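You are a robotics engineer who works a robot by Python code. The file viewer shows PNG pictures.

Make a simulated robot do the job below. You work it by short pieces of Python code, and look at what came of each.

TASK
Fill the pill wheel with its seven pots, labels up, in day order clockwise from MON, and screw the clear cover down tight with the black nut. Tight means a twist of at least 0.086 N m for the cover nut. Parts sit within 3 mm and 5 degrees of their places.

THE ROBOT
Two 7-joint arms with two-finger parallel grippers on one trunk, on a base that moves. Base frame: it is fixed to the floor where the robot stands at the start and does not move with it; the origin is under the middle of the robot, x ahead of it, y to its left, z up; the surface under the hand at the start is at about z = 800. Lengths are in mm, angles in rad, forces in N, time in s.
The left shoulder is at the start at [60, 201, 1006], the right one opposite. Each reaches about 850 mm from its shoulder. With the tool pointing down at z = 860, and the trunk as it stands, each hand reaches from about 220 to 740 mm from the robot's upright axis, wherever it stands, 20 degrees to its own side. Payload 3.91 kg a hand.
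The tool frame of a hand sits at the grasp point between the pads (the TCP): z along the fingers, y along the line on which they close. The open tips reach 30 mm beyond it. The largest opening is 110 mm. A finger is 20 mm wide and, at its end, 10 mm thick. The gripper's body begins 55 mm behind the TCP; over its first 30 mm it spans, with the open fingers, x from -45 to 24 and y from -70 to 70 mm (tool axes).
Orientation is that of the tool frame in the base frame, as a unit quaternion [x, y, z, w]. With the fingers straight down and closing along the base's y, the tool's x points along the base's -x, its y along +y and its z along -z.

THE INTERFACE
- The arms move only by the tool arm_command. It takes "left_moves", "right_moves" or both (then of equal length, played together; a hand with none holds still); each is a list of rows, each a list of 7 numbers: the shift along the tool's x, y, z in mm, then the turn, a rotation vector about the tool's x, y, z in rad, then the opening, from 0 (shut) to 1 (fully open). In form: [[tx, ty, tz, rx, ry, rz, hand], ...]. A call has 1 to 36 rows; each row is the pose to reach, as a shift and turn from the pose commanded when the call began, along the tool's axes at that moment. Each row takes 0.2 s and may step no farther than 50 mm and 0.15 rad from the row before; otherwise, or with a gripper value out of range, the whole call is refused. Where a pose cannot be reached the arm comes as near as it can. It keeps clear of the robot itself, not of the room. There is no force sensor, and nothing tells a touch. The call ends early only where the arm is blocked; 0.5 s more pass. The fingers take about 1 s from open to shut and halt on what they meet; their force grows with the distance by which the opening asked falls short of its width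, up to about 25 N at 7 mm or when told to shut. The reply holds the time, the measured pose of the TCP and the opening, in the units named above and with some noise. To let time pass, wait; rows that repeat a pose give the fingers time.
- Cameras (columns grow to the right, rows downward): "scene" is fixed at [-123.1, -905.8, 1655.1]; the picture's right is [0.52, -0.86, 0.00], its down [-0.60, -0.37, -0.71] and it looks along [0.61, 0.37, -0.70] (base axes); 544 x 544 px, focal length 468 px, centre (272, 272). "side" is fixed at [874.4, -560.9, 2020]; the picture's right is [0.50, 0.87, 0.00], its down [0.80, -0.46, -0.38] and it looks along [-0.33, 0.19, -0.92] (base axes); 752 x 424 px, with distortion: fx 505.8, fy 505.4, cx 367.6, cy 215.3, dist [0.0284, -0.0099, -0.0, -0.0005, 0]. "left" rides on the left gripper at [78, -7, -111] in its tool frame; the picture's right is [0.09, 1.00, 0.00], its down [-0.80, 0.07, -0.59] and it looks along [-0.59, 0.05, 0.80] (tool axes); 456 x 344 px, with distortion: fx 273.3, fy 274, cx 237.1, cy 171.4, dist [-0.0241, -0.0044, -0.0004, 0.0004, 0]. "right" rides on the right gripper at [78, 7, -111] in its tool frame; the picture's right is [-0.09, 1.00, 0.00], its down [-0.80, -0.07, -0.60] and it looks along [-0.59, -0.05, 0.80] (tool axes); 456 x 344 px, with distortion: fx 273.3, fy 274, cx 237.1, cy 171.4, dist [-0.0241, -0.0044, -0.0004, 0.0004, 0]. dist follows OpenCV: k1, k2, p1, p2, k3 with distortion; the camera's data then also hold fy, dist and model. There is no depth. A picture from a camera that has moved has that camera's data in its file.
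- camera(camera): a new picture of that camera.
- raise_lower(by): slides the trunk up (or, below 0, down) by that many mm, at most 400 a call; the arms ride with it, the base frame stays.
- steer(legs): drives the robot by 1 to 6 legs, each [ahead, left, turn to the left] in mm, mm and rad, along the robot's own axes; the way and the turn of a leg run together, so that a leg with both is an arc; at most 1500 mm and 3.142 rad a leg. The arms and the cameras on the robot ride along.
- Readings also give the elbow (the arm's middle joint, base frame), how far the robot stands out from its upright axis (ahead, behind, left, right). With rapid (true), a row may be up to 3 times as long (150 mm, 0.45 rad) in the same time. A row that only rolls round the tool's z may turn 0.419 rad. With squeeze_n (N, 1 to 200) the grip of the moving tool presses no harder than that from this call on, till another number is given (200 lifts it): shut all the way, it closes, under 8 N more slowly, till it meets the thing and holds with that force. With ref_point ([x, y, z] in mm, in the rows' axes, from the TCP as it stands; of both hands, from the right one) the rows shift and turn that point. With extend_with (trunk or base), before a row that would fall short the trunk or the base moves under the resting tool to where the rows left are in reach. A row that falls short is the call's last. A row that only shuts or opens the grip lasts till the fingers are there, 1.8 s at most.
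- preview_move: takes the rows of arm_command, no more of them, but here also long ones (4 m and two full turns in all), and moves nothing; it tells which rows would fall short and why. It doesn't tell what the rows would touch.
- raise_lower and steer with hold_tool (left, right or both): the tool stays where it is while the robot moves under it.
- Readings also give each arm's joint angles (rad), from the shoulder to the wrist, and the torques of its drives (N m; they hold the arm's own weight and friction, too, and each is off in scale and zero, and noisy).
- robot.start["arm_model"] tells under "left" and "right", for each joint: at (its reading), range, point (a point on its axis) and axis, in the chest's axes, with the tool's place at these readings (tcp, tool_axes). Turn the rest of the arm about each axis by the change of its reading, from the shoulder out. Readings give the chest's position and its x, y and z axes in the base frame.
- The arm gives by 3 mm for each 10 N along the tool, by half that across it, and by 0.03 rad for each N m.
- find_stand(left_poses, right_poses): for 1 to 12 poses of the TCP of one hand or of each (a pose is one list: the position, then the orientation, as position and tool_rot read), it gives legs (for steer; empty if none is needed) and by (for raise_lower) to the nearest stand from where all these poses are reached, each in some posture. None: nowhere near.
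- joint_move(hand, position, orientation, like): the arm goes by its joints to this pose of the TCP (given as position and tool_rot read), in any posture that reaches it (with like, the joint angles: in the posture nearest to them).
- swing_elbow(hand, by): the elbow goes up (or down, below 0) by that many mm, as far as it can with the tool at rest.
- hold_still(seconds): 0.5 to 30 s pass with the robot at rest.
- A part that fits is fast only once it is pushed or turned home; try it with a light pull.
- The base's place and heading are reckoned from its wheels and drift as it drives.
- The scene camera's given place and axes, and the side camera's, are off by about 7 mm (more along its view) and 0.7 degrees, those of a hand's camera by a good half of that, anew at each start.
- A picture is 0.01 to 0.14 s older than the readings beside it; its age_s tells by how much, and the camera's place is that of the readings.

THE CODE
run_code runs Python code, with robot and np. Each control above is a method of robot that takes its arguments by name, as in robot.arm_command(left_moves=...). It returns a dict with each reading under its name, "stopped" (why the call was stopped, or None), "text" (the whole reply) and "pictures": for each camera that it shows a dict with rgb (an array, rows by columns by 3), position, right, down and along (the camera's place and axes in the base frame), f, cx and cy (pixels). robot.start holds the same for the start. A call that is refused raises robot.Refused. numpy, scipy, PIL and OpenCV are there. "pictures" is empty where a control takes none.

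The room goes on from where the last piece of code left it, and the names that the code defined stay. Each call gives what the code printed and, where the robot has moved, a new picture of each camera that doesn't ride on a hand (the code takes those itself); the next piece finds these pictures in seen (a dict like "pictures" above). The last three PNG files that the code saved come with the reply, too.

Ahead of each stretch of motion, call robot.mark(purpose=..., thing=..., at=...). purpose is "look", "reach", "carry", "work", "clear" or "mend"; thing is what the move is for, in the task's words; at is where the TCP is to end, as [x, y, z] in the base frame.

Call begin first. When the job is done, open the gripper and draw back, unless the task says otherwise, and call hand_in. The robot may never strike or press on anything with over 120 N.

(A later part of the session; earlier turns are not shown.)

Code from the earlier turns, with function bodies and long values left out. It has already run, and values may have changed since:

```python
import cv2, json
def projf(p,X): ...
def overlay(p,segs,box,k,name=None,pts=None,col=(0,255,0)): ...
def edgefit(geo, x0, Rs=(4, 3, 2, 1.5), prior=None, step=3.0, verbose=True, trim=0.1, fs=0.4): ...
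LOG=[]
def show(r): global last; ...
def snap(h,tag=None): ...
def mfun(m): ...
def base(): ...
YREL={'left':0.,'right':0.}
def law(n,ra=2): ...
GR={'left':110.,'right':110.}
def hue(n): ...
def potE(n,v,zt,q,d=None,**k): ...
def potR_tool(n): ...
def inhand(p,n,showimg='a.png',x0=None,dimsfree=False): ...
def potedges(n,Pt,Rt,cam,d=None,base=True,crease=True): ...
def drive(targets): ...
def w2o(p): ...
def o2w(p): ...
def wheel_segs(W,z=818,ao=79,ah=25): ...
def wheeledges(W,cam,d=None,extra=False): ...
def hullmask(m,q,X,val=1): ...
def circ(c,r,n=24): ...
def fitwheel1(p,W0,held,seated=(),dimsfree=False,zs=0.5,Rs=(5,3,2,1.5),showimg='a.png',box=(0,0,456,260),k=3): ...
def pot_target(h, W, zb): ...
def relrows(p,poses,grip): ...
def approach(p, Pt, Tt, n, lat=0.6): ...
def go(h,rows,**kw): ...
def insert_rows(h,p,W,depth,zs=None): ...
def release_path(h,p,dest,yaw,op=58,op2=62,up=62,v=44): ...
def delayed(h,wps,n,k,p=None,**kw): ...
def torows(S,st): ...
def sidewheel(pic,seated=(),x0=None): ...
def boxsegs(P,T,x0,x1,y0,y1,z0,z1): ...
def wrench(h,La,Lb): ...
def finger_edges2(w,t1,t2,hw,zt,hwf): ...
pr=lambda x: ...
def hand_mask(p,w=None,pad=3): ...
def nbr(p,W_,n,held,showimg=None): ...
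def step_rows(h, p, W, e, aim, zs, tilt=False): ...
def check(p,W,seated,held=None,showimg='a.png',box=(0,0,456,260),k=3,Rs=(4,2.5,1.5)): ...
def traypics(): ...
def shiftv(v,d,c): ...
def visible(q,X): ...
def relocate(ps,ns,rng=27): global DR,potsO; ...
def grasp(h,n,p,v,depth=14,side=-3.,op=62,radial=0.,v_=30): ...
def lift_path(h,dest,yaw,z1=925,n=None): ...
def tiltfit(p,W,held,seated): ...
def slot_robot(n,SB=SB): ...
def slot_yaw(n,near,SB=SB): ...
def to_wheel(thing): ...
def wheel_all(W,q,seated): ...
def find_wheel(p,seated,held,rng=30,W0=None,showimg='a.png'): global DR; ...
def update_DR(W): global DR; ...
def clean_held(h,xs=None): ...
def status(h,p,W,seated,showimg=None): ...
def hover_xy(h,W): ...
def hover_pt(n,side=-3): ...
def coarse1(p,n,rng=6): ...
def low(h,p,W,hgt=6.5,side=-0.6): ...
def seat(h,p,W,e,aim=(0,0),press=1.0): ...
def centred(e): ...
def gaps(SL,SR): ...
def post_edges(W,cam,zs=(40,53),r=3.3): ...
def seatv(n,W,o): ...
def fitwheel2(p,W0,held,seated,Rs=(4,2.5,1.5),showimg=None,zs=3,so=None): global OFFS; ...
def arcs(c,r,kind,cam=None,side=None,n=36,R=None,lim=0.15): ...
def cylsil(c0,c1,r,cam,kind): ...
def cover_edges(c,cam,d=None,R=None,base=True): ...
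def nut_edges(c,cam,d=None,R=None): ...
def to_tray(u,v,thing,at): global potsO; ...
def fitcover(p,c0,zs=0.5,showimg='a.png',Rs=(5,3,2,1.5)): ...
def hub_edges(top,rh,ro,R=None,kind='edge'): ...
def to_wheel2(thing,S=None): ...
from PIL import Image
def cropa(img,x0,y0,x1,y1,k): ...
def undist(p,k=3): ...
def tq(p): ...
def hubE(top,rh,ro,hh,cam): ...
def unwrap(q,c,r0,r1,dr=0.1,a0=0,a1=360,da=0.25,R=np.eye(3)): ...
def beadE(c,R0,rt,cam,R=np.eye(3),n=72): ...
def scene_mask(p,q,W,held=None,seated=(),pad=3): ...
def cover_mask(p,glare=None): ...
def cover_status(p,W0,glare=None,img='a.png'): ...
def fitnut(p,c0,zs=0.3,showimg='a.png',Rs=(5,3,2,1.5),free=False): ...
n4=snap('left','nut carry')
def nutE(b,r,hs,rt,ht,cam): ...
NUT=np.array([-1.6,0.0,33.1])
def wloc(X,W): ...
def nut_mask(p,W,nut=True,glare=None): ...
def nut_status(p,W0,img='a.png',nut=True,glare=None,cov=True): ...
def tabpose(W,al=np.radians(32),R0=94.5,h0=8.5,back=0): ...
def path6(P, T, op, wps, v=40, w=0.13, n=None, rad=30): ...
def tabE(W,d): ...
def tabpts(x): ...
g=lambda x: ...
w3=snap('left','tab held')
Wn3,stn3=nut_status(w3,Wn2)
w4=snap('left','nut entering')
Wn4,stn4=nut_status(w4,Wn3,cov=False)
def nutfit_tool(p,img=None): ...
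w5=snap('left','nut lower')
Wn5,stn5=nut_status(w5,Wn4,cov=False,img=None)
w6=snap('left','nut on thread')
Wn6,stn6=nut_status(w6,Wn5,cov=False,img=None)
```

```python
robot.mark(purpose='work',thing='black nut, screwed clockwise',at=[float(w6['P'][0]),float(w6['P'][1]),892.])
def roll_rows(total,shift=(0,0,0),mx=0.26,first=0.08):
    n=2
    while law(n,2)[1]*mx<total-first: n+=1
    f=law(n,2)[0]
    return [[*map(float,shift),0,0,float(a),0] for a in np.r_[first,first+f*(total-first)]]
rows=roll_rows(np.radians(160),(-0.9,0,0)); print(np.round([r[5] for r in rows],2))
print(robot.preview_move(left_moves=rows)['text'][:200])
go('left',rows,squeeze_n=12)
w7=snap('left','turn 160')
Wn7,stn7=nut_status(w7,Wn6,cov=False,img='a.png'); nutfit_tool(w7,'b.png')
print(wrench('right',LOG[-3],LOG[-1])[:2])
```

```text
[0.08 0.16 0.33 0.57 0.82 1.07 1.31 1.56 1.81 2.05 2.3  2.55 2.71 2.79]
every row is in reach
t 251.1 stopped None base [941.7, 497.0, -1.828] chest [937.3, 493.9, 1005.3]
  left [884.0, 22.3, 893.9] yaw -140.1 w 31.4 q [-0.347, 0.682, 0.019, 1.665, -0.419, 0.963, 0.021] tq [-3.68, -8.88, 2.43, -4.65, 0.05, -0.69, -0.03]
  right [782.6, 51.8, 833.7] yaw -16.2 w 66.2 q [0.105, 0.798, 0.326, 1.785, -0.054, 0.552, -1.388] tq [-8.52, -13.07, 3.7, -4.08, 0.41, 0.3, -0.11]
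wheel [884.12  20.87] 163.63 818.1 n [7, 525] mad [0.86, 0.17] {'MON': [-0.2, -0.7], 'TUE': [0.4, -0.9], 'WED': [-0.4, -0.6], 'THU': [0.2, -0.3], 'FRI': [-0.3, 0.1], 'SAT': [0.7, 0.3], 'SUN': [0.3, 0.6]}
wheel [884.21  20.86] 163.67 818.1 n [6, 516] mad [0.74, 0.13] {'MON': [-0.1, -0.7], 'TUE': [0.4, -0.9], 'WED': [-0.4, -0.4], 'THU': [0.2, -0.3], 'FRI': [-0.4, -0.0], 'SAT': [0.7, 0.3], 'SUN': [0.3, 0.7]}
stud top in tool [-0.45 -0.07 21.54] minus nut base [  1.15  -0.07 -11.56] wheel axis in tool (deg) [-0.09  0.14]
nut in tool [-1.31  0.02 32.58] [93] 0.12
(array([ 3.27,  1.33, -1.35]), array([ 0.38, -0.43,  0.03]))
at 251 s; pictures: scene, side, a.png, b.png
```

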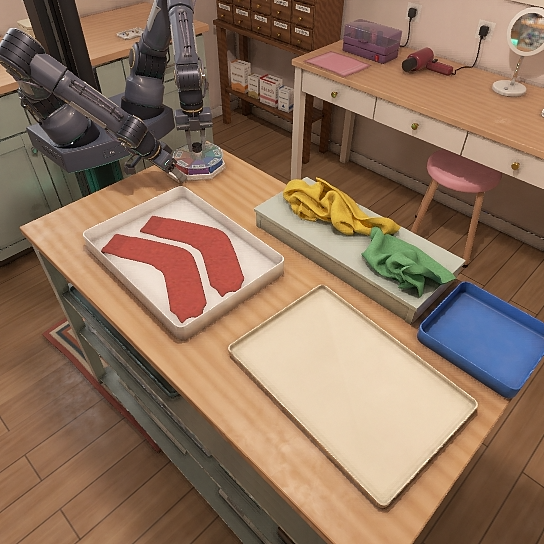

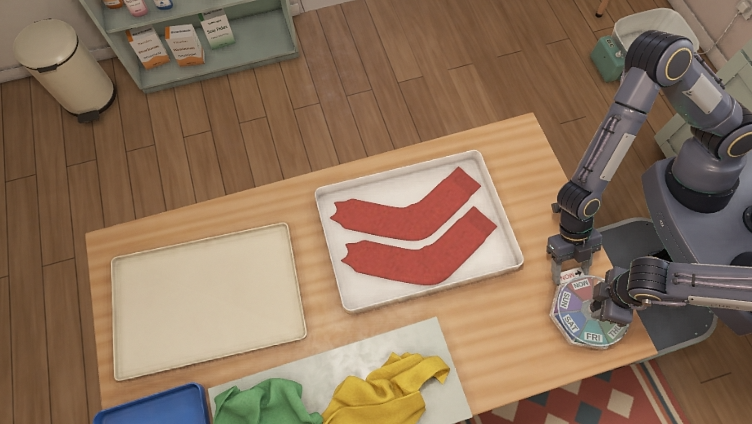

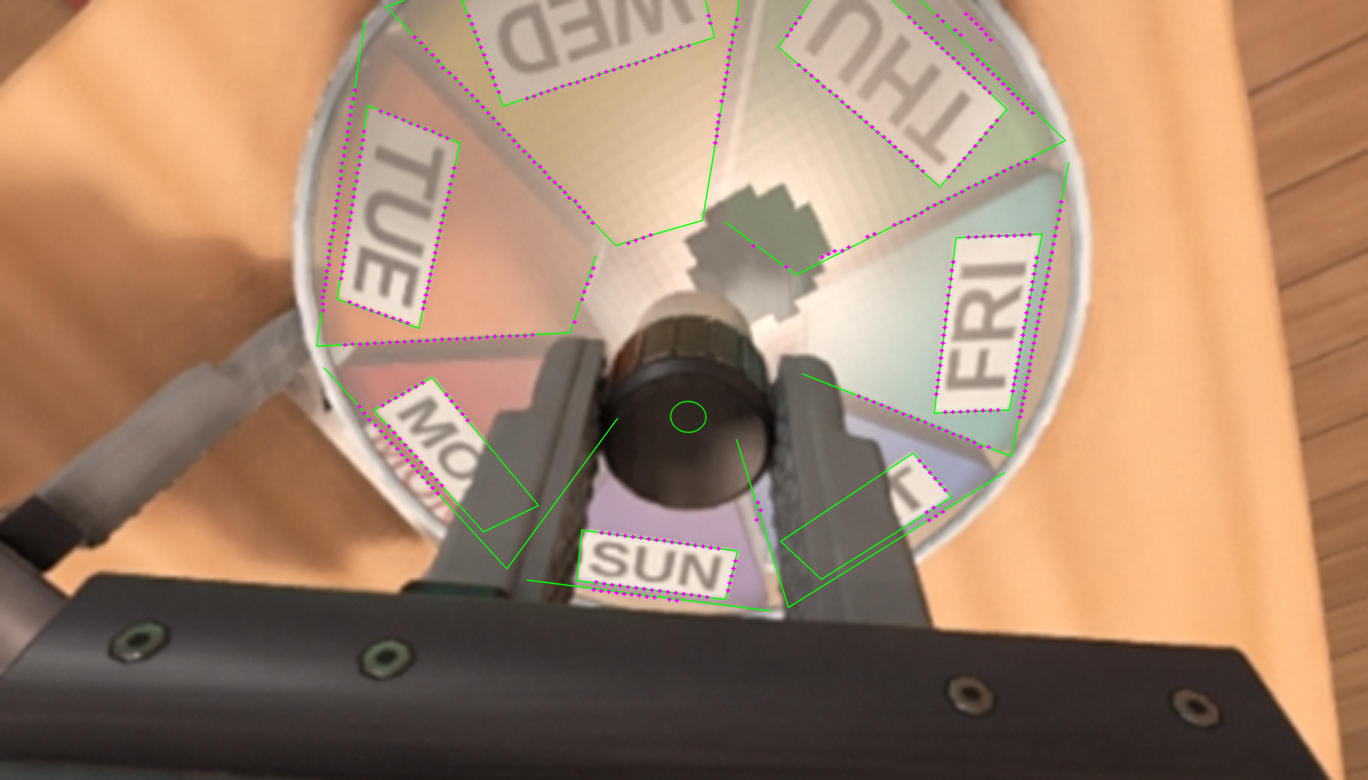

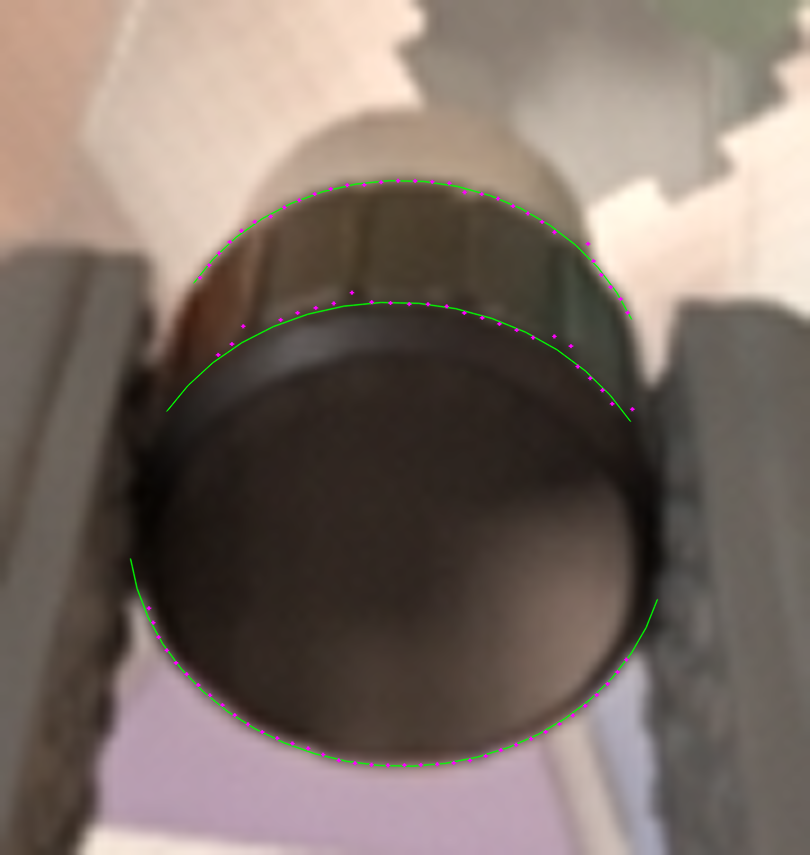

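```python
print(last["left joints allow a turn about the tool's z of"])
rows=roll_rows(np.radians(175),(0,0,0),first=0.07); print(np.round([r[5] for r in rows],2))
pv=robot.preview_move(left_moves=rows)['text']; print(pv[:300])
if 'every row is in reach' in pv:
    go('left',rows)
    w8=snap('left','turn 335')
    Wn8,stn8=nut_status(w8,Wn7,cov=False,img='a.png'); nutfit_tool(w8,'b.png')
```

```text
[3.491, -4.014]
[0.07 0.15 0.32 0.57 0.82 1.06 1.31 1.56 1.81 2.06 2.31 2.56 2.81 2.97 3.05]
every row is in reach
t 254.4 stopped None base [941.7, 497.0, -1.828] chest [937.4, 493.7, 1005.3]
  left [884.7, 21.9, 893.7] yaw 44.8 w 31.4 q [0.082, 0.785, 0.648, 1.663, -0.846, 1.162, -2.728] tq [-4.17, -10.5, 4.09, -3.78, -0.08, -0.71, 0.01]
  right [780.6, 52.5, 835.4] yaw -16.3 w 66.2 q [0.105, 0.796, 0.325, 1.787, -0.054, 0.548, -1.386] tq [-10.31, -13.12, 3.67, -4.05, 0.46, 0.85, 0.01]
wheel [884.74  22.68] 163.64 817.4 n [2, 526] mad [0.88, 0.2] {'MON': [-0.2, -0.7], 'TUE': [0.4, -0.9], 'WED': [-0.4, -0.6], 'THU': [0.2, -0.3], 'FRI': [-0.3, 0.1], 'SAT': [0.6, 0.3], 'SUN': [0.3, 0.7]}
wheel [884.79  22.76] 163.54 817.3 n [14, 530] mad [0.27, 0.17] {'MON': [-0.1, -0.7], 'TUE': [0.5, -1.0], 'WED': [-0.5, -0.6], 'THU': [0.3, -0.5], 'FRI': [-0.3, -0.0], 'SAT': [0.6, 0.5], 'SUN': [0.5, 0.7]}
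stud top in tool [-0.3   0.15 21.07] minus nut base [  1.3    0.15 -12.03] wheel axis in tool (deg) [-0.12 -0.07]
nut in tool [-1.24 -0.02 32.38] [91] 0.09
at 254 s; pictures: scene, side, a.png, b.png
```

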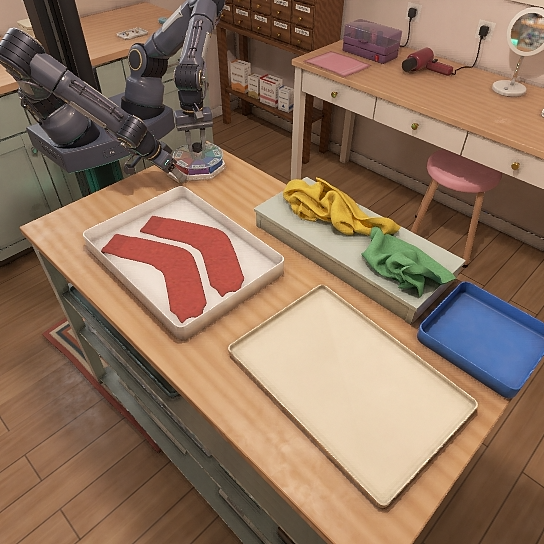

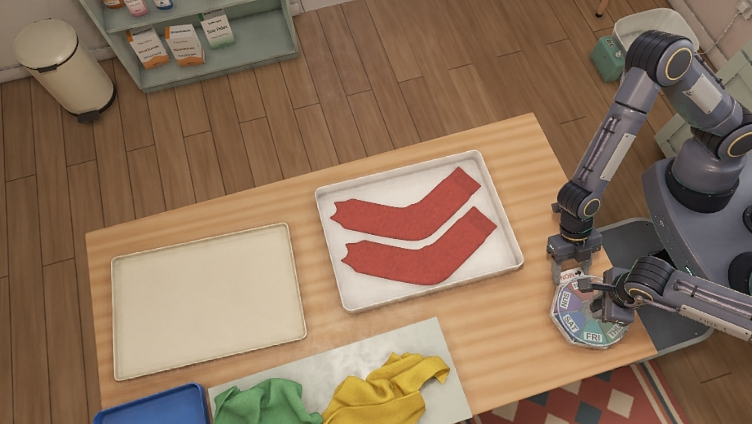

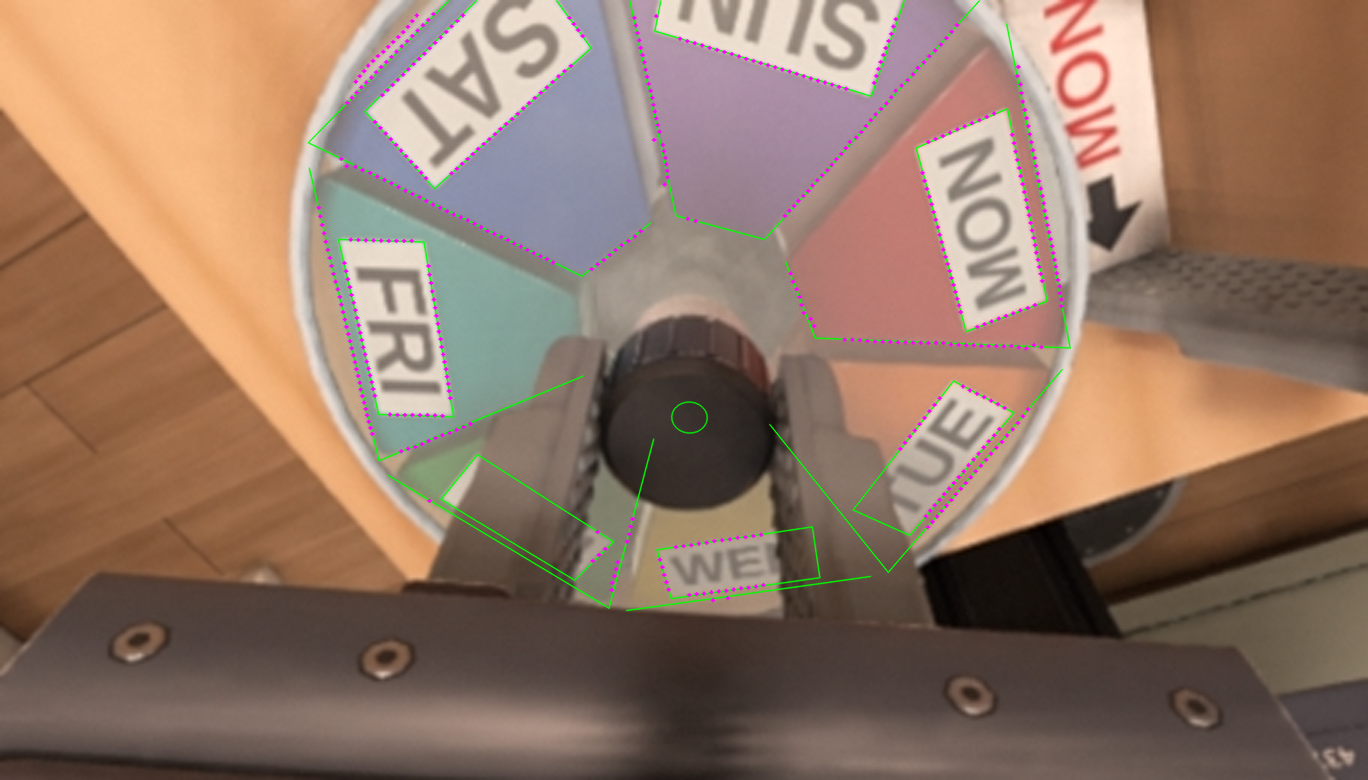

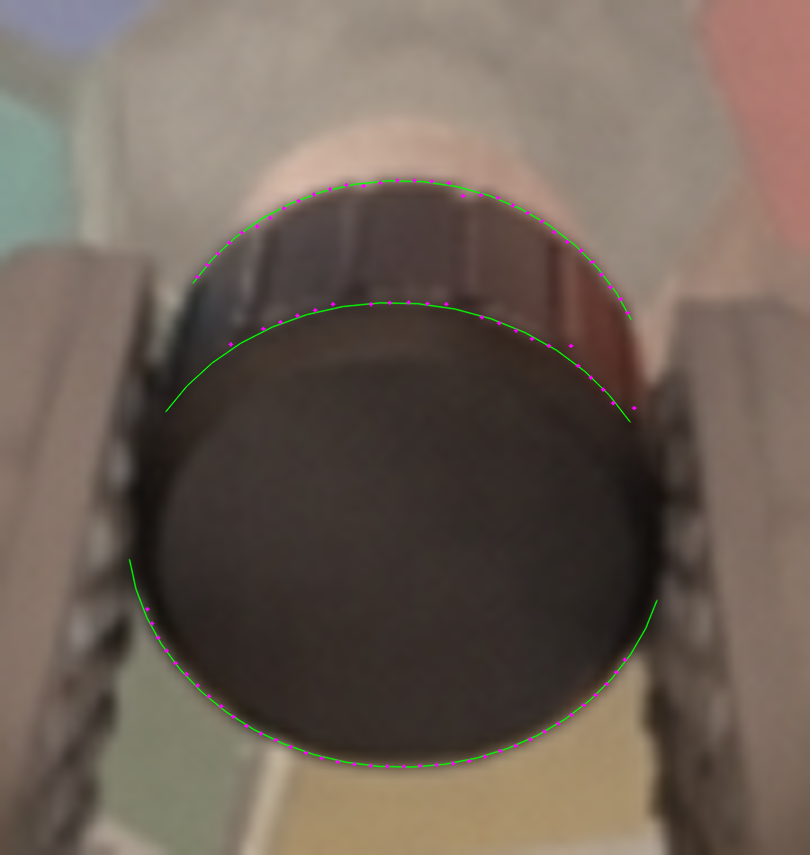

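```python
def wind_back(total,op=44):
    rows=[[0,0,0,0,0,0,op/110]]+[[0,0,0,0,0,-r[5],op/110] for r in roll_rows(total,mx=0.4,first=0.12)]
    pv=robot.preview_move(left_moves=rows)['text']; print(len(rows),pv[:300])
    if 'every row is in reach' in pv: return go('left',rows)
robot.mark(purpose='work',thing='black nut, new grip for the next turn',at=[float(w8['P'][0]),float(w8['P'][1]),892.])
wind_back(np.radians(355))
print(np.degrees(YREL['left']),last["left joints allow a turn about the tool's z of"])
w9=snap('left','back 1')
Wn9,stn9=nut_status(w9,Wn8,cov=False,img='a.png'); nutfit_tool(w9,'b.png')
```

```text
20 every row is in reach
t 259.2 stopped None base [941.7, 497.0, -1.828] chest [936.5, 493.0, 1006.1]
  left [883.1, 22.0, 890.8] yaw 39.9 w 44.3 q [-0.864, 0.824, -0.744, 1.67, 0.232, 0.909, 2.658] tq [-3.34, -10.25, -1.1, -4.55, -0.16, -0.14, -0.02]
  right [780.6, 52.5, 835.4] yaw -16.2 w 66.2 q [0.103, 0.796, 0.325, 1.787, -0.056, 0.546, -1.386] tq [-9.12, -13.19, 3.29, -3.75, 0.33, 0.38, -0.06]
145.0 [6.283, -0.873]
wheel [884.14  21.65] 163.7 817.3 n [19, 537] mad [0.13, 0.19] {'MON': [-0.2, -0.7], 'TUE': [0.4, -0.9], 'WED': [-0.4, -0.6], 'THU': [0.2, -0.3], 'FRI': [-0.3, 0.1], 'SAT': [0.6, 0.3], 'SUN': [0.3, 0.7]}
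wheel [884.16  21.59] 163.57 817.4 n [22, 536] mad [0.09, 0.17] {'MON': [-0.1, -0.7], 'TUE': [0.4, -1.0], 'WED': [-0.6, -0.5], 'THU': [0.2, -0.6], 'FRI': [-0.5, 0.0], 'SAT': [0.5, 0.4], 'SUN': [0.4, 0.9]}
stud top in tool [-1.18 -0.32 18.31] minus nut base [  0.42  -0.32 -14.79] wheel axis in tool (deg) [ 0.34 -0.15]
nut in tool [-2.33 -0.45 29.81] [92] 0.1
at 259 s; pictures: scene, side, a.png, b.png
```

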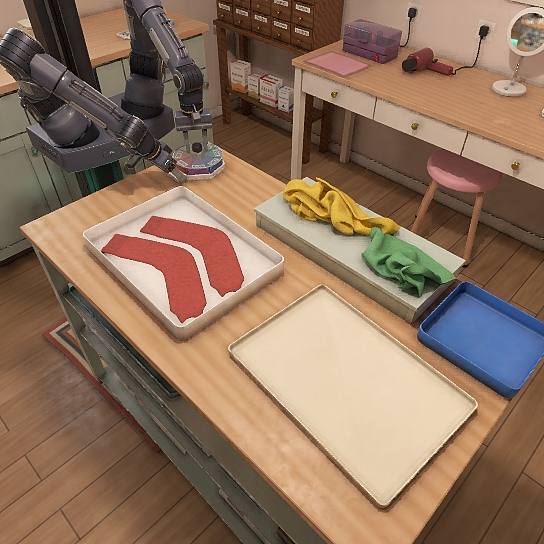

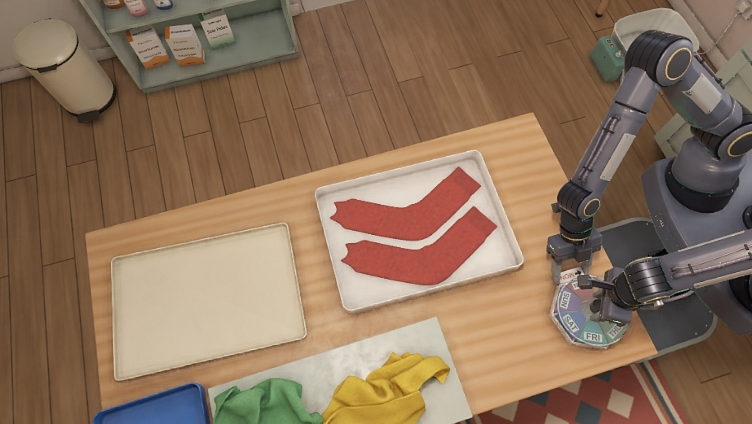

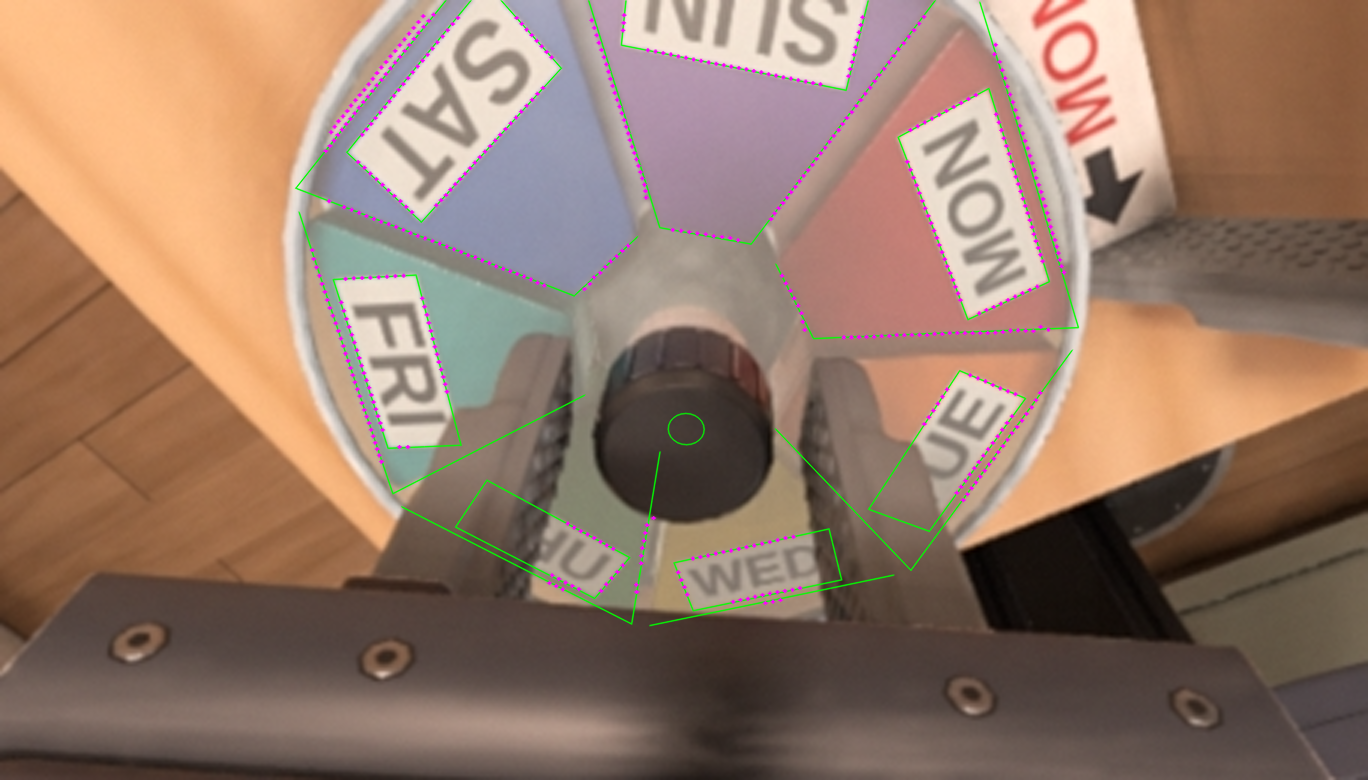

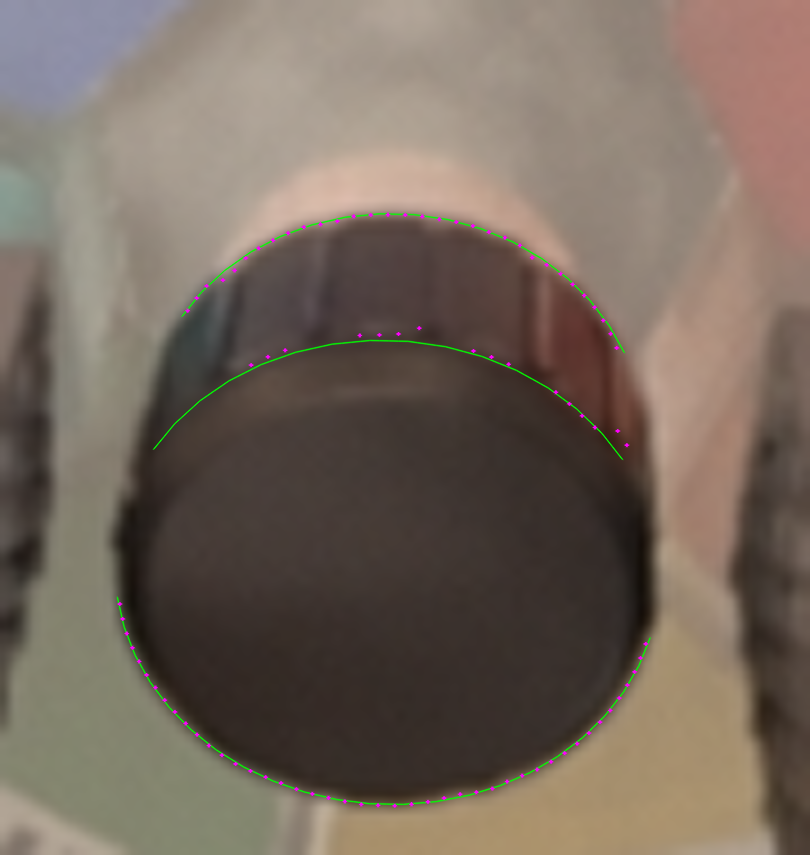

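```python
TQ0=0.02
def stroke(corr,chunks,lim=0.09):
    out=[]
    for i,a in enumerate(chunks):
        if i==0 and corr is not None:
            c=[float(v) for v in corr]; op=GR['left']/110
            rows=[[*c,0,0,0,op*0.86],[*c,0,0,0,0]]+roll_rows(np.radians(a),(c[0],c[1],c[2]+0.4),mx=0.3,first=0.08)
        else: rows=roll_rows(np.radians(a),(0,0,0.3*a/120),mx=0.3,first=0.08)
        pv=robot.preview_move(left_moves=rows)['text']
        if 'every row is in reach' not in pv: print(pv[:300]); break
        r=go('left',rows,squeeze_n=12); t7=r['left_joint torques'][6]-TQ0; print('  wrist torque',round(t7,3),'yaw',round(np.degrees(YREL['left'])))
        out.append(snap('left','stroke'))
        if r['stopped'] or t7<-lim: break
    return out
robot.mark(purpose='work',thing='black nut, screwed clockwise',at=[float(w9['P'][0]),float(w9['P'][1]),890.])
ps_=stroke((-1.1,-0.35,0),[178,177])
for p in ps_:
    nut_status(p,Wn9,cov=False,img=None); nutfit_tool(p)
Image.fromarray(np.hstack([cropa(p['rgb'],190,90,270,180,7) for p in [w9]+ps_])).save('b.png')
```

```text
t 263.6 stopped None base [941.7, 497.0, -1.828] chest [936.7, 493.1, 1006.1]
  left [884.8, 21.8, 890.2] yaw -138.5 w 30.9 q [-0.347, 0.684, 0.014, 1.674, -0.417, 0.946, 0.047] tq [-2.7, -11.68, 1.19, -4.6, -0.76, -0.05, -0.13]
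  right [781.9, 51.3, 834.4] yaw -16.0 w 66.2 q [0.105, 0.798, 0.328, 1.787, -0.054, 0.548, -1.389] tq [-7.62, -12.42, 2.4, -3.73, 0.14, 0.59, 0.05]
  wrist torque -0.15 yaw -33
wheel [885.59  21.86] 163.59 818.4 n [0, 501] mad [0.17] {'MON': [-0.2, -0.7], 'TUE': [0.4, -0.9], 'WED': [-0.4, -0.6], 'THU': [0.2, -0.3], 'FRI': [-0.3, 0.1], 'SAT': [0.7, 0.3], 'SUN': [0.3, 0.6]}
wheel [885.72  21.81] 163.67 818.3 n [7, 512] mad [0.99, 0.14] {'MON': [-0.1, -0.7], 'TUE': [0.5, -0.9], 'WED': [-0.4, -0.4], 'THU': [0.2, -0.2], 'FRI': [-0.4, -0.1], 'SAT': [0.8, 0.4], 'SUN': [0.3, 0.7]}
stud top in tool [-0.58 -0.05 17.85] minus nut base [  1.02  -0.05 -15.25] wheel axis in tool (deg) [-0.35  0.04]
nut in tool [-1.35 -0.03 30.06] [90] 0.12
at 264 s; pictures: scene, side, b.png
```

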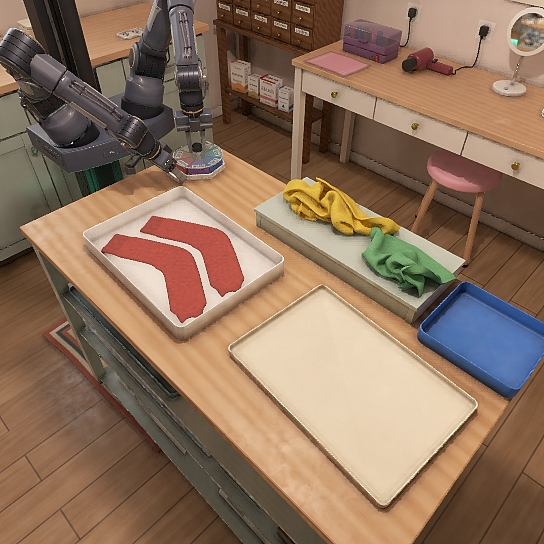

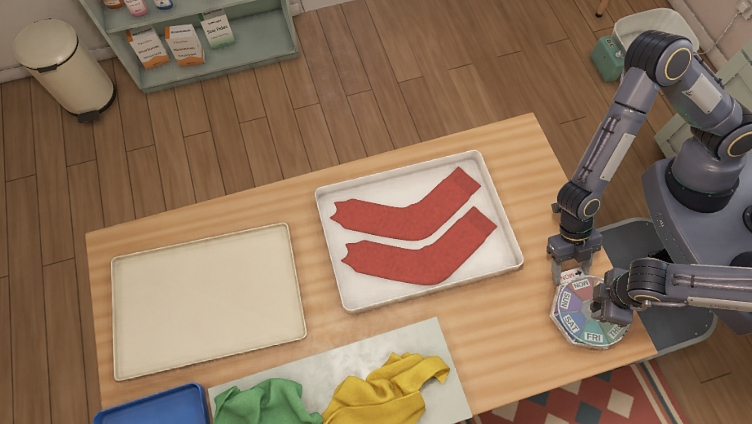

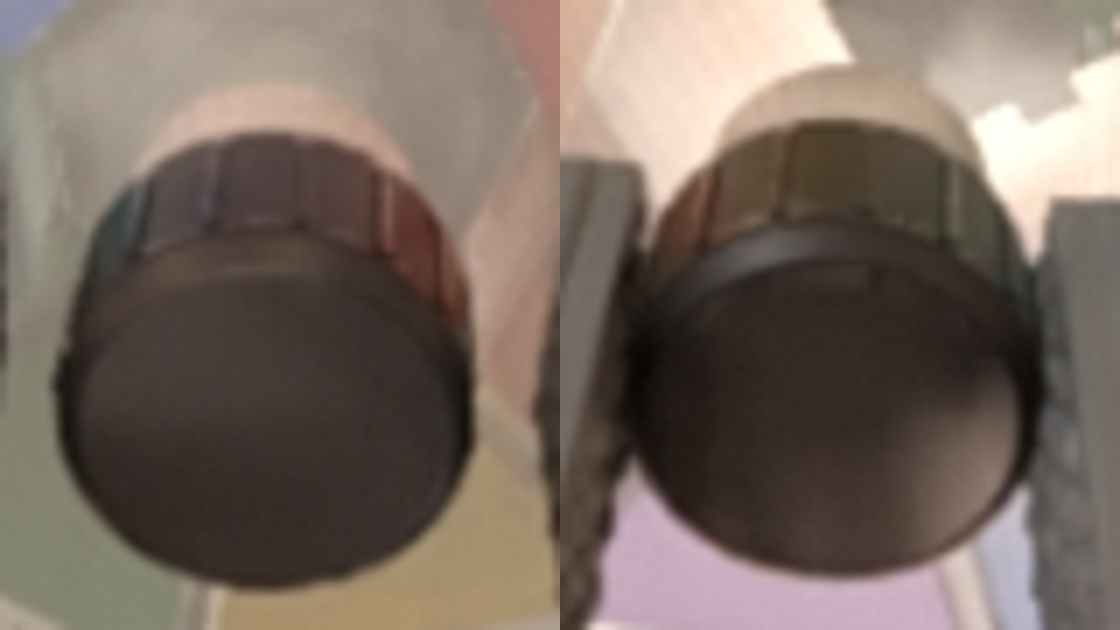

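```python
def torq(n=8):
    v=[];vr=[]
    for i in range(n):
        r=robot.camera(camera='left'); v.append(r['left_joint torques']); vr.append(r['time'])
    v=np.array(v); print(vr,v[:,6],'mean',v.mean(0).round(3),'sd',v.std(0).round(3)); return v
v=torq(6)
print(last['left_joint angles'],[ (L['time'],L['left_joint torques'][6]) for L in LOG[-30:]])
```

```text
Traceback (most recent call last):
  File "code117", line 6, in <module>
    v=torq(6)
  File "code117", line 4, in torq
    r=robot.camera(camera='left'); v.append(r['left_joint torques']); vr.append(r['time'])
                                            ~^^^^^^^^^^^^^^^^^^^^^^
KeyError: 'left_joint torques'
at 264 s; pictures: none, as the robot has not moved
```

```python
def torq(n=6):
    v=[];vr=[]
    for i in range(n):
        r=robot.hold_still(seconds=0.5); v.append(r['left_joint torques']); vr.append(r['left_joint angles'][6])
    v=np.array(v); print(vr,v[:,6],'mean',v.mean(0).round(3),'sd',v.std(0).round(3)); return v
v=torq(4)
print([ (L['time'],L['left_joint torques'][6]) for L in LOG[-30:]])
a=np.array([L['left_joint torques'][6] for L in LOG[:-1] if 'left_joint torques' in L]); print(len(a),a.mean(),a.std())
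```

```text
[0.045, 0.045, 0.045, 0.045] [-0.01 -0.01  0.01  0.06] mean [ -2.8  -11.95   1.12  -5.21  -0.56   0.17   0.01] sd [0.3  0.11 0.21 0.18 0.02 0.04 0.03]
[(172.8, -0.04), (174.7, 0.0), (178.6, 0.03), (181.0, 0.08), (183.1, 0.03), (192.0, 0.0), (195.2, -0.04), (196.6, 0.07), (198.1, -0.02), (202.6, 0.03), (203.7, 0.07), (204.6, 0.02), (205.9, 0.03), (210.0, 0.07), (216.6, 0.0), (221.8, 0.0), (224.2, 0.09), (226.2, -0.04), (229.0, 0.03), (238.1, 0.06), (241.1, 0.06), (243.8, 0.04), (245.3, 0.03), (246.4, 0.02), (247.1, 0.0), (247.9, 0.01), (251.1, -0.03), (254.4, 0.01), (259.2, -0.02), (263.6, -0.13)]
76 0.012894736842105263 0.04077588907913482
at 266 s; pictures: scene, side
```

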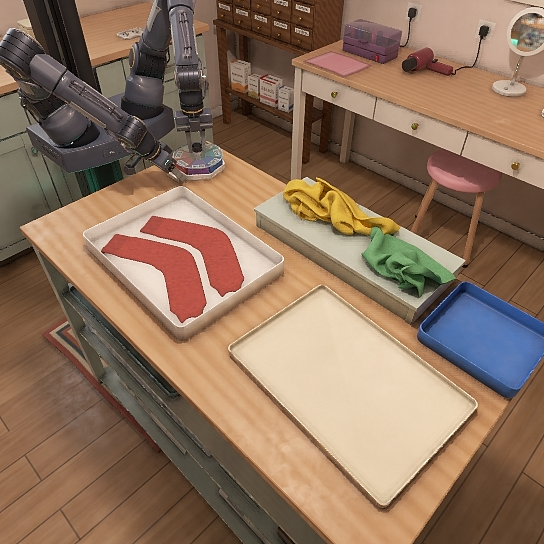

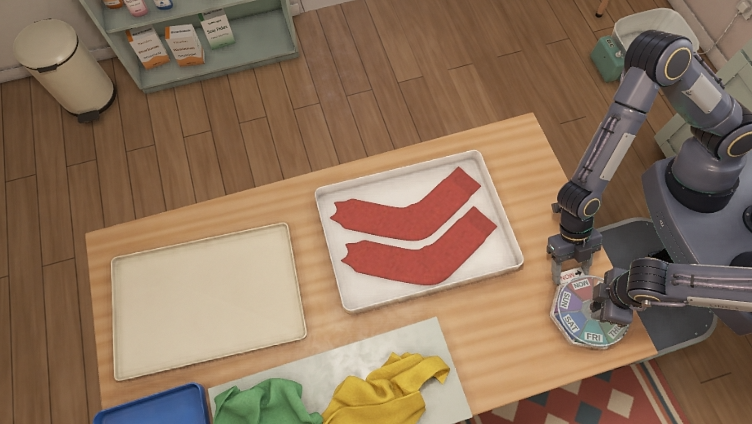

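```python
def ribs(p,c=None):
    c=nutfit_tool(p) if c is None else c; q=tq(p)
    a=np.radians(np.arange(-65,65,0.125)); z=np.linspace(c[2]-17,c[2]+0.5,100)
    X=np.stack([np.tile(c[0]+16.2*np.cos(a),(len(z),1)),np.tile(c[1]+16.2*np.sin(a),(len(z),1)),np.tile(z[:,None],(1,len(a)))],-1)
    uv=projf(q,X.reshape(-1,3)).reshape(len(z),len(a),2).astype(np.float32)
    im=cv2.remap(p['rgb'],uv[...,0],uv[...,1],cv2.INTER_CUBIC).astype(float); g=im.mean(-1); g=g/cv2.GaussianBlur(g,(0,0),sigmaX=40,sigmaY=2)
    return np.clip(128+(g-1)*420,0,255).astype(np.uint8)
wa=ps_[-1]
pb=stroke(None,[55])
Image.fromarray(np.vstack([ribs(p) for p in (w6,w7,w8,w9,wa,pb[-1])])).save('a.png')
nut_status(pb[-1],Wn9,cov=False,img=None)
Image.fromarray(np.hstack([cropa(p['rgb'],190,90,270,180,7) for p in [wa]+pb])).save('b.png')
```

```text
t 267.2 stopped None base [941.7, 497.1, -1.828] chest [936.8, 493.1, 1006.1]
  left [884.6, 21.9, 890.1] yaw 166.8 w 30.9 q [-0.195, 0.698, 0.227, 1.672, -0.567, 0.998, -0.796] tq [-3.44, -14.02, 2.55, -5.06, -0.59, 0.07, -0.03]
  right [781.8, 51.5, 834.3] yaw -16.2 w 66.2 q [0.108, 0.798, 0.328, 1.791, -0.054, 0.541, -1.391] tq [-7.1, -13.0, 2.2, -3.26, 0.01, 0.12, -0.02]
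  wrist torque -0.05 yaw -88
nut in tool [-1.29 -0.01 32.61] [88] 0.11
nut in tool [-1.31  0.02 32.58] [93] 0.12
nut in tool [-1.24 -0.02 32.38] [91] 0.09
nut in tool [-2.33 -0.45 29.81] [92] 0.1
nut in tool [-1.35 -0.03 30.06] [90] 0.12
nut in tool [-1.58 -0.06 30.47] [92] 0.12
wheel [884.42  22.78] 163.58 815.9 n [10, 482] mad [0.63, 0.2] {'MON': [-0.2, -0.7], 'TUE': [0.4, -0.9], 'WED': [-0.4, -0.6], 'THU': [0.3, -0.3], 'FRI': [-0.3, 0.1], 'SAT': [0.7, 0.3], 'SUN': [0.3, 0.6]}
wheel [884.48  22.74] 163.61 816.0 n [4, 469] mad [0.22, 0.16] {'MON': [-0.3, -0.7], 'TUE': [0.4, -1.0], 'WED': [-0.4, -0.5], 'THU': [0.3, -0.3], 'FRI': [-0.4, 0.0], 'SAT': [0.6, 0.3], 'SUN': [0.4, 0.8]}
stud top in tool [-0.64  0.07 17.75] minus nut base [  0.96   0.07 -15.35] wheel axis in tool (deg) [-0.05  0.14]
at 267 s; pictures: scene, side, a.png, b.png
```

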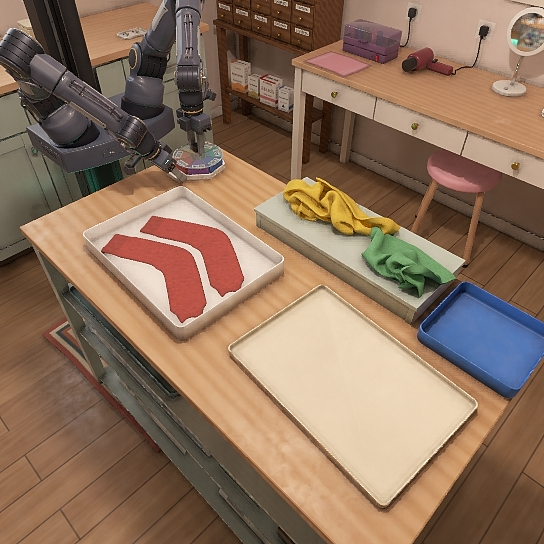

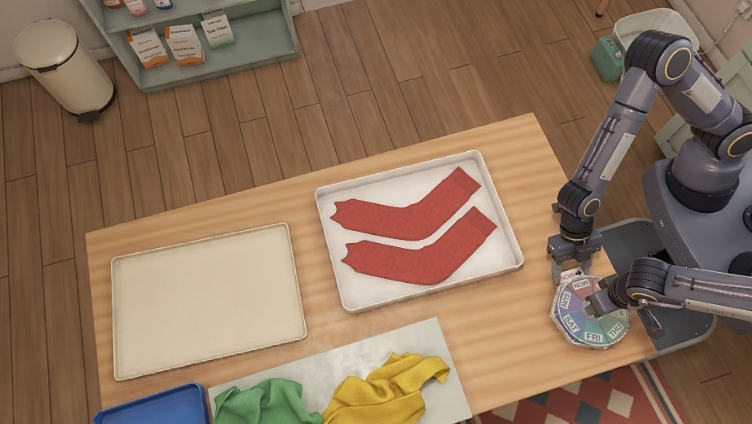

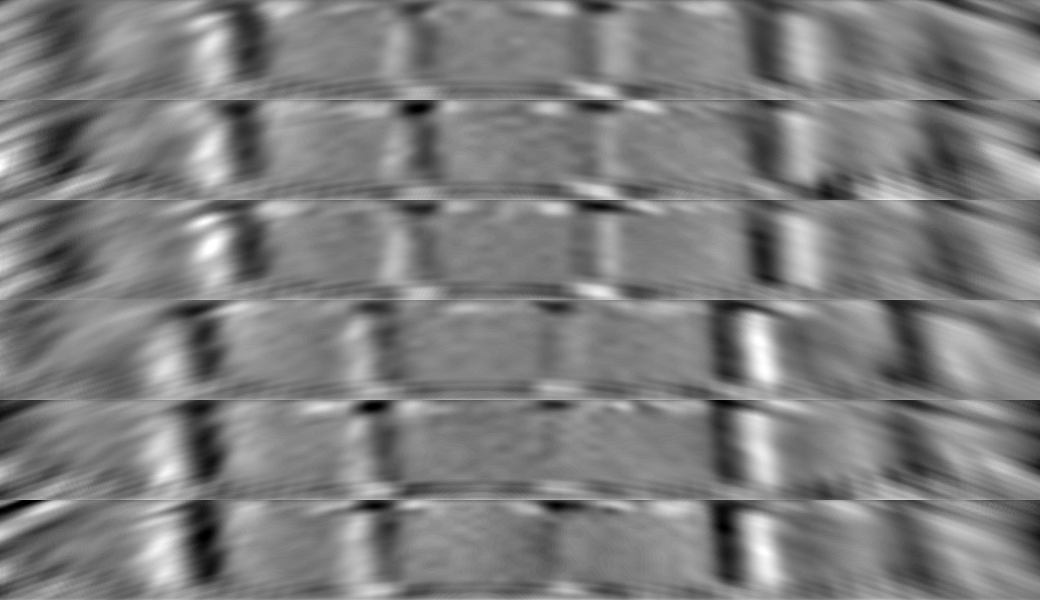

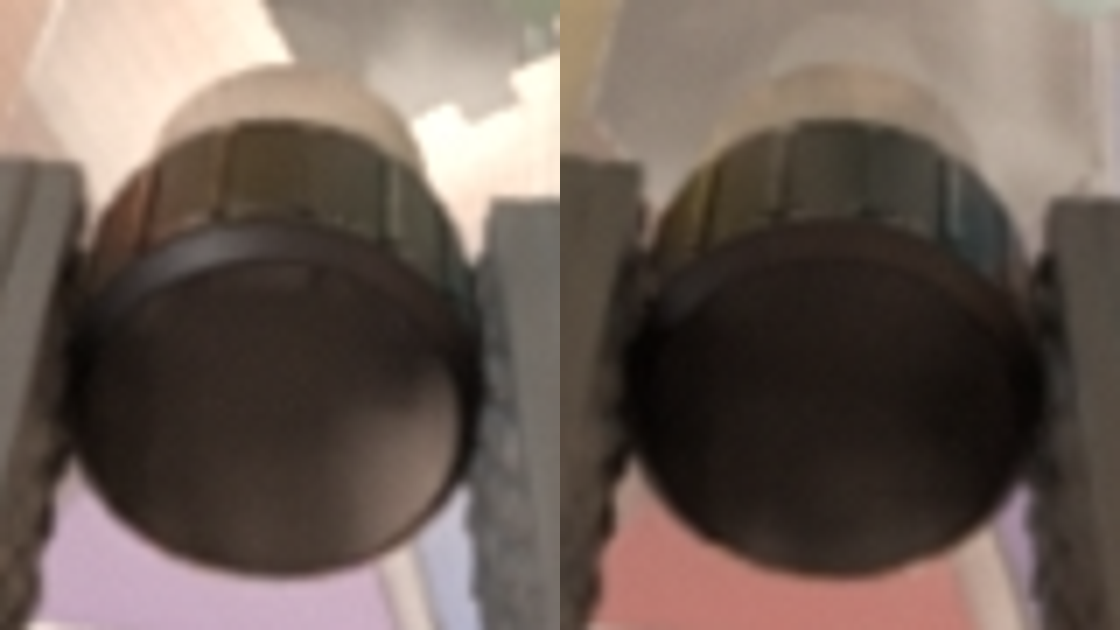

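```python
import io,contextlib
def ribprof(p):
    if 'rib' not in p:
        with contextlib.redirect_stdout(io.StringIO()): p['nutc']=nutfit_tool(p)
        im=ribs(p,p['nutc']).astype(float); p['rib']=im[20:80].mean(0)-128; p['ribim']=im.astype(np.uint8)
    return p['rib']
def slip(pa,pb):
    a=ribprof(pa); b=ribprof(pb); sh=np.arange(-90,91)
    c=[np.corrcoef(a[140:900],b[140+s:900+s])[0,1] for s in sh]; i=int(np.argmax(c))
    return sh[i]*0.125,round(c[i],2)
print(slip(w8,w9),slip(w9,wa),slip(wa,pb[-1]))
pc=stroke(None,[122])
print('slip',slip(wa,pc[-1])); nut_status(pc[-1],Wn9,cov=False,img=None); print(pc[-1]['nutc'])
Image.fromarray(np.vstack([p['ribim'] for p in (wa,pb[-1],pc[-1])])).save('a.png')
```

```text
(np.float64(-5.25), np.float64(0.9)) (np.float64(0.0), np.float64(0.94)) (np.float64(0.125), np.float64(0.94))
t 269.6 stopped None base [941.7, 497.0, -1.828] chest [936.9, 492.0, 1005.1]
  left [884.8, 22.0, 889.7] yaw 44.7 w 30.9 q [0.096, 0.791, 0.663, 1.674, -0.862, 1.157, -2.721] tq [-3.55, -13.5, 4.86, -3.86, -0.04, 0.02, -0.05]
  right [781.7, 51.3, 834.3] yaw -15.9 w 66.2 q [0.108, 0.794, 0.33, 1.791, -0.052, 0.546, -1.391] tq [-6.6, -12.41, 2.81, -3.53, 0.19, 0.34, -0.06]
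  wrist torque -0.07 yaw -210
slip (np.float64(0.0), np.float64(0.97))
wheel [885.3   22.69] 163.91 817.8 n [0, 530] mad [0.2] {'MON': [-0.2, -0.7], 'TUE': [0.4, -0.9], 'WED': [-0.4, -0.6], 'THU': [0.2, -0.3], 'FRI': [-0.3, 0.1], 'SAT': [0.6, 0.3], 'SUN': [0.3, 0.7]}
wheel [885.33  22.72] 163.8 817.8 n [16, 529] mad [0.2, 0.17] {'MON': [-0.1, -0.7], 'TUE': [0.4, -1.0], 'WED': [-0.5, -0.6], 'THU': [0.3, -0.5], 'FRI': [-0.3, 0.0], 'SAT': [0.6, 0.5], 'SUN': [0.5, 0.7]}
stud top in tool [-0.3   0.12 17.36] minus nut base [  1.3    0.12 -15.74] wheel axis in tool (deg) [ 0.12 -0.06]
[-1.28  0.   29.84]
at 270 s; pictures: scene, side, a.png
```

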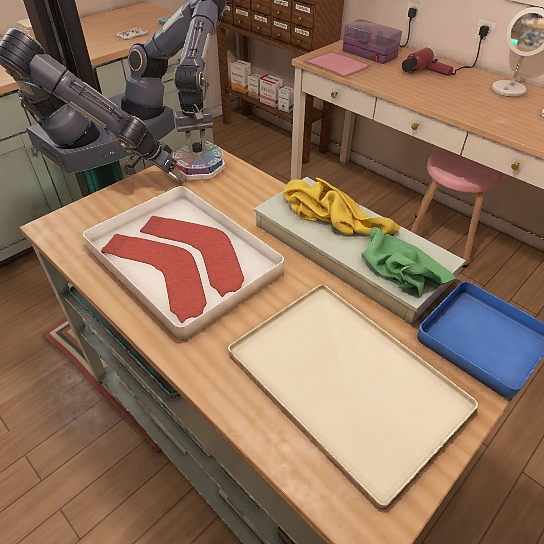

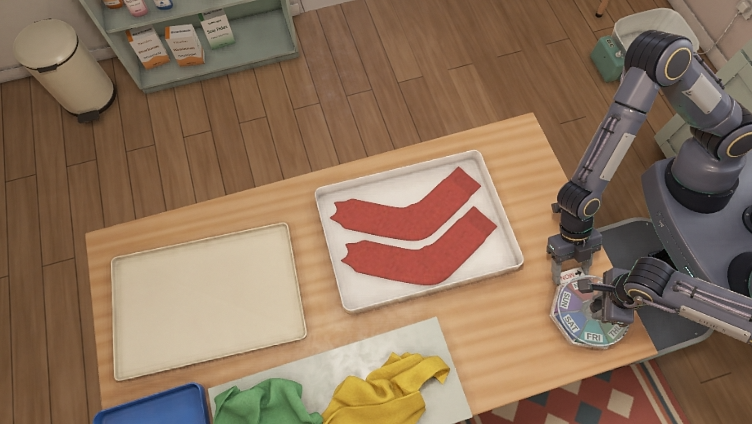

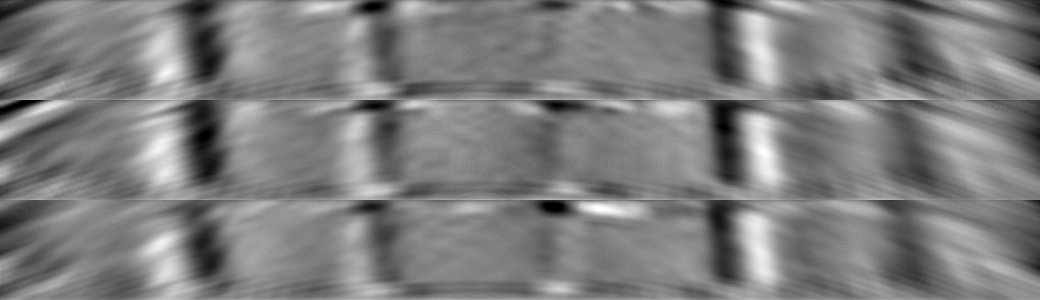

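```python
robot.mark(purpose='work',thing='black nut, new grip for the next turn',at=[float(pc[-1]['P'][0]),float(pc[-1]['P'][1]),889.])
wind_back(np.radians(355))
x1=snap('left','back 2')
Wx,stx=nut_status(x1,Wn9,cov=True,img=None); print('phase',slip(pc[-1],x1),x1['nutc'])
Image.fromarray(cropa(x1['rgb'],80,0,380,220,4)).save('a.png')
```

```text
20 every row is in reach
t 274.5 stopped None base [941.8, 497.0, -1.828] chest [937.5, 492.5, 1007.0]
  left [883.6, 24.6, 890.4] yaw 40.1 w 43.8 q [-0.866, 0.826, -0.744, 1.67, 0.227, 0.913, 2.667] tq [-3.06, -10.17, -0.95, -4.47, -0.19, -0.12, 0.02]
  right [781.8, 51.4, 834.3] yaw -15.9 w 66.2 q [0.106, 0.796, 0.328, 1.789, -0.054, 0.546, -1.389] tq [-5.82, -12.52, 2.46, -3.37, 0.17, 0.43, -0.05]
wheel [884.05  21.65] 163.98 817.7 n [21, 540] mad [0.14, 0.19] {'MON': [-0.2, -0.7], 'TUE': [0.4, -0.9], 'WED': [-0.4, -0.6], 'THU': [0.2, -0.3], 'FRI': [-0.3, 0.1], 'SAT': [0.6, 0.3], 'SUN': [0.3, 0.7]}
wheel [884.07  21.58] 163.84 817.8 n [21, 538] mad [0.13, 0.17] {'MON': [-0.1, -0.8], 'TUE': [0.4, -1.0], 'WED': [-0.6, -0.5], 'THU': [0.2, -0.7], 'FRI': [-0.5, 0.0], 'SAT': [0.5, 0.5], 'SUN': [0.3, 0.9]}
stud top in tool [-0.82 -0.08 17.59] minus nut base [  0.78  -0.08 -15.51] wheel axis in tool (deg) [ 0.05 -0.34]
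cover bead centre vs wheel [[-1.06 -0.95 24.49]] 1.12 [322] 0.21
phase (np.float64(-4.75), np.float64(0.89)) [-2.01 -0.23 30.39]
at 274 s; pictures: scene, side, a.png
```

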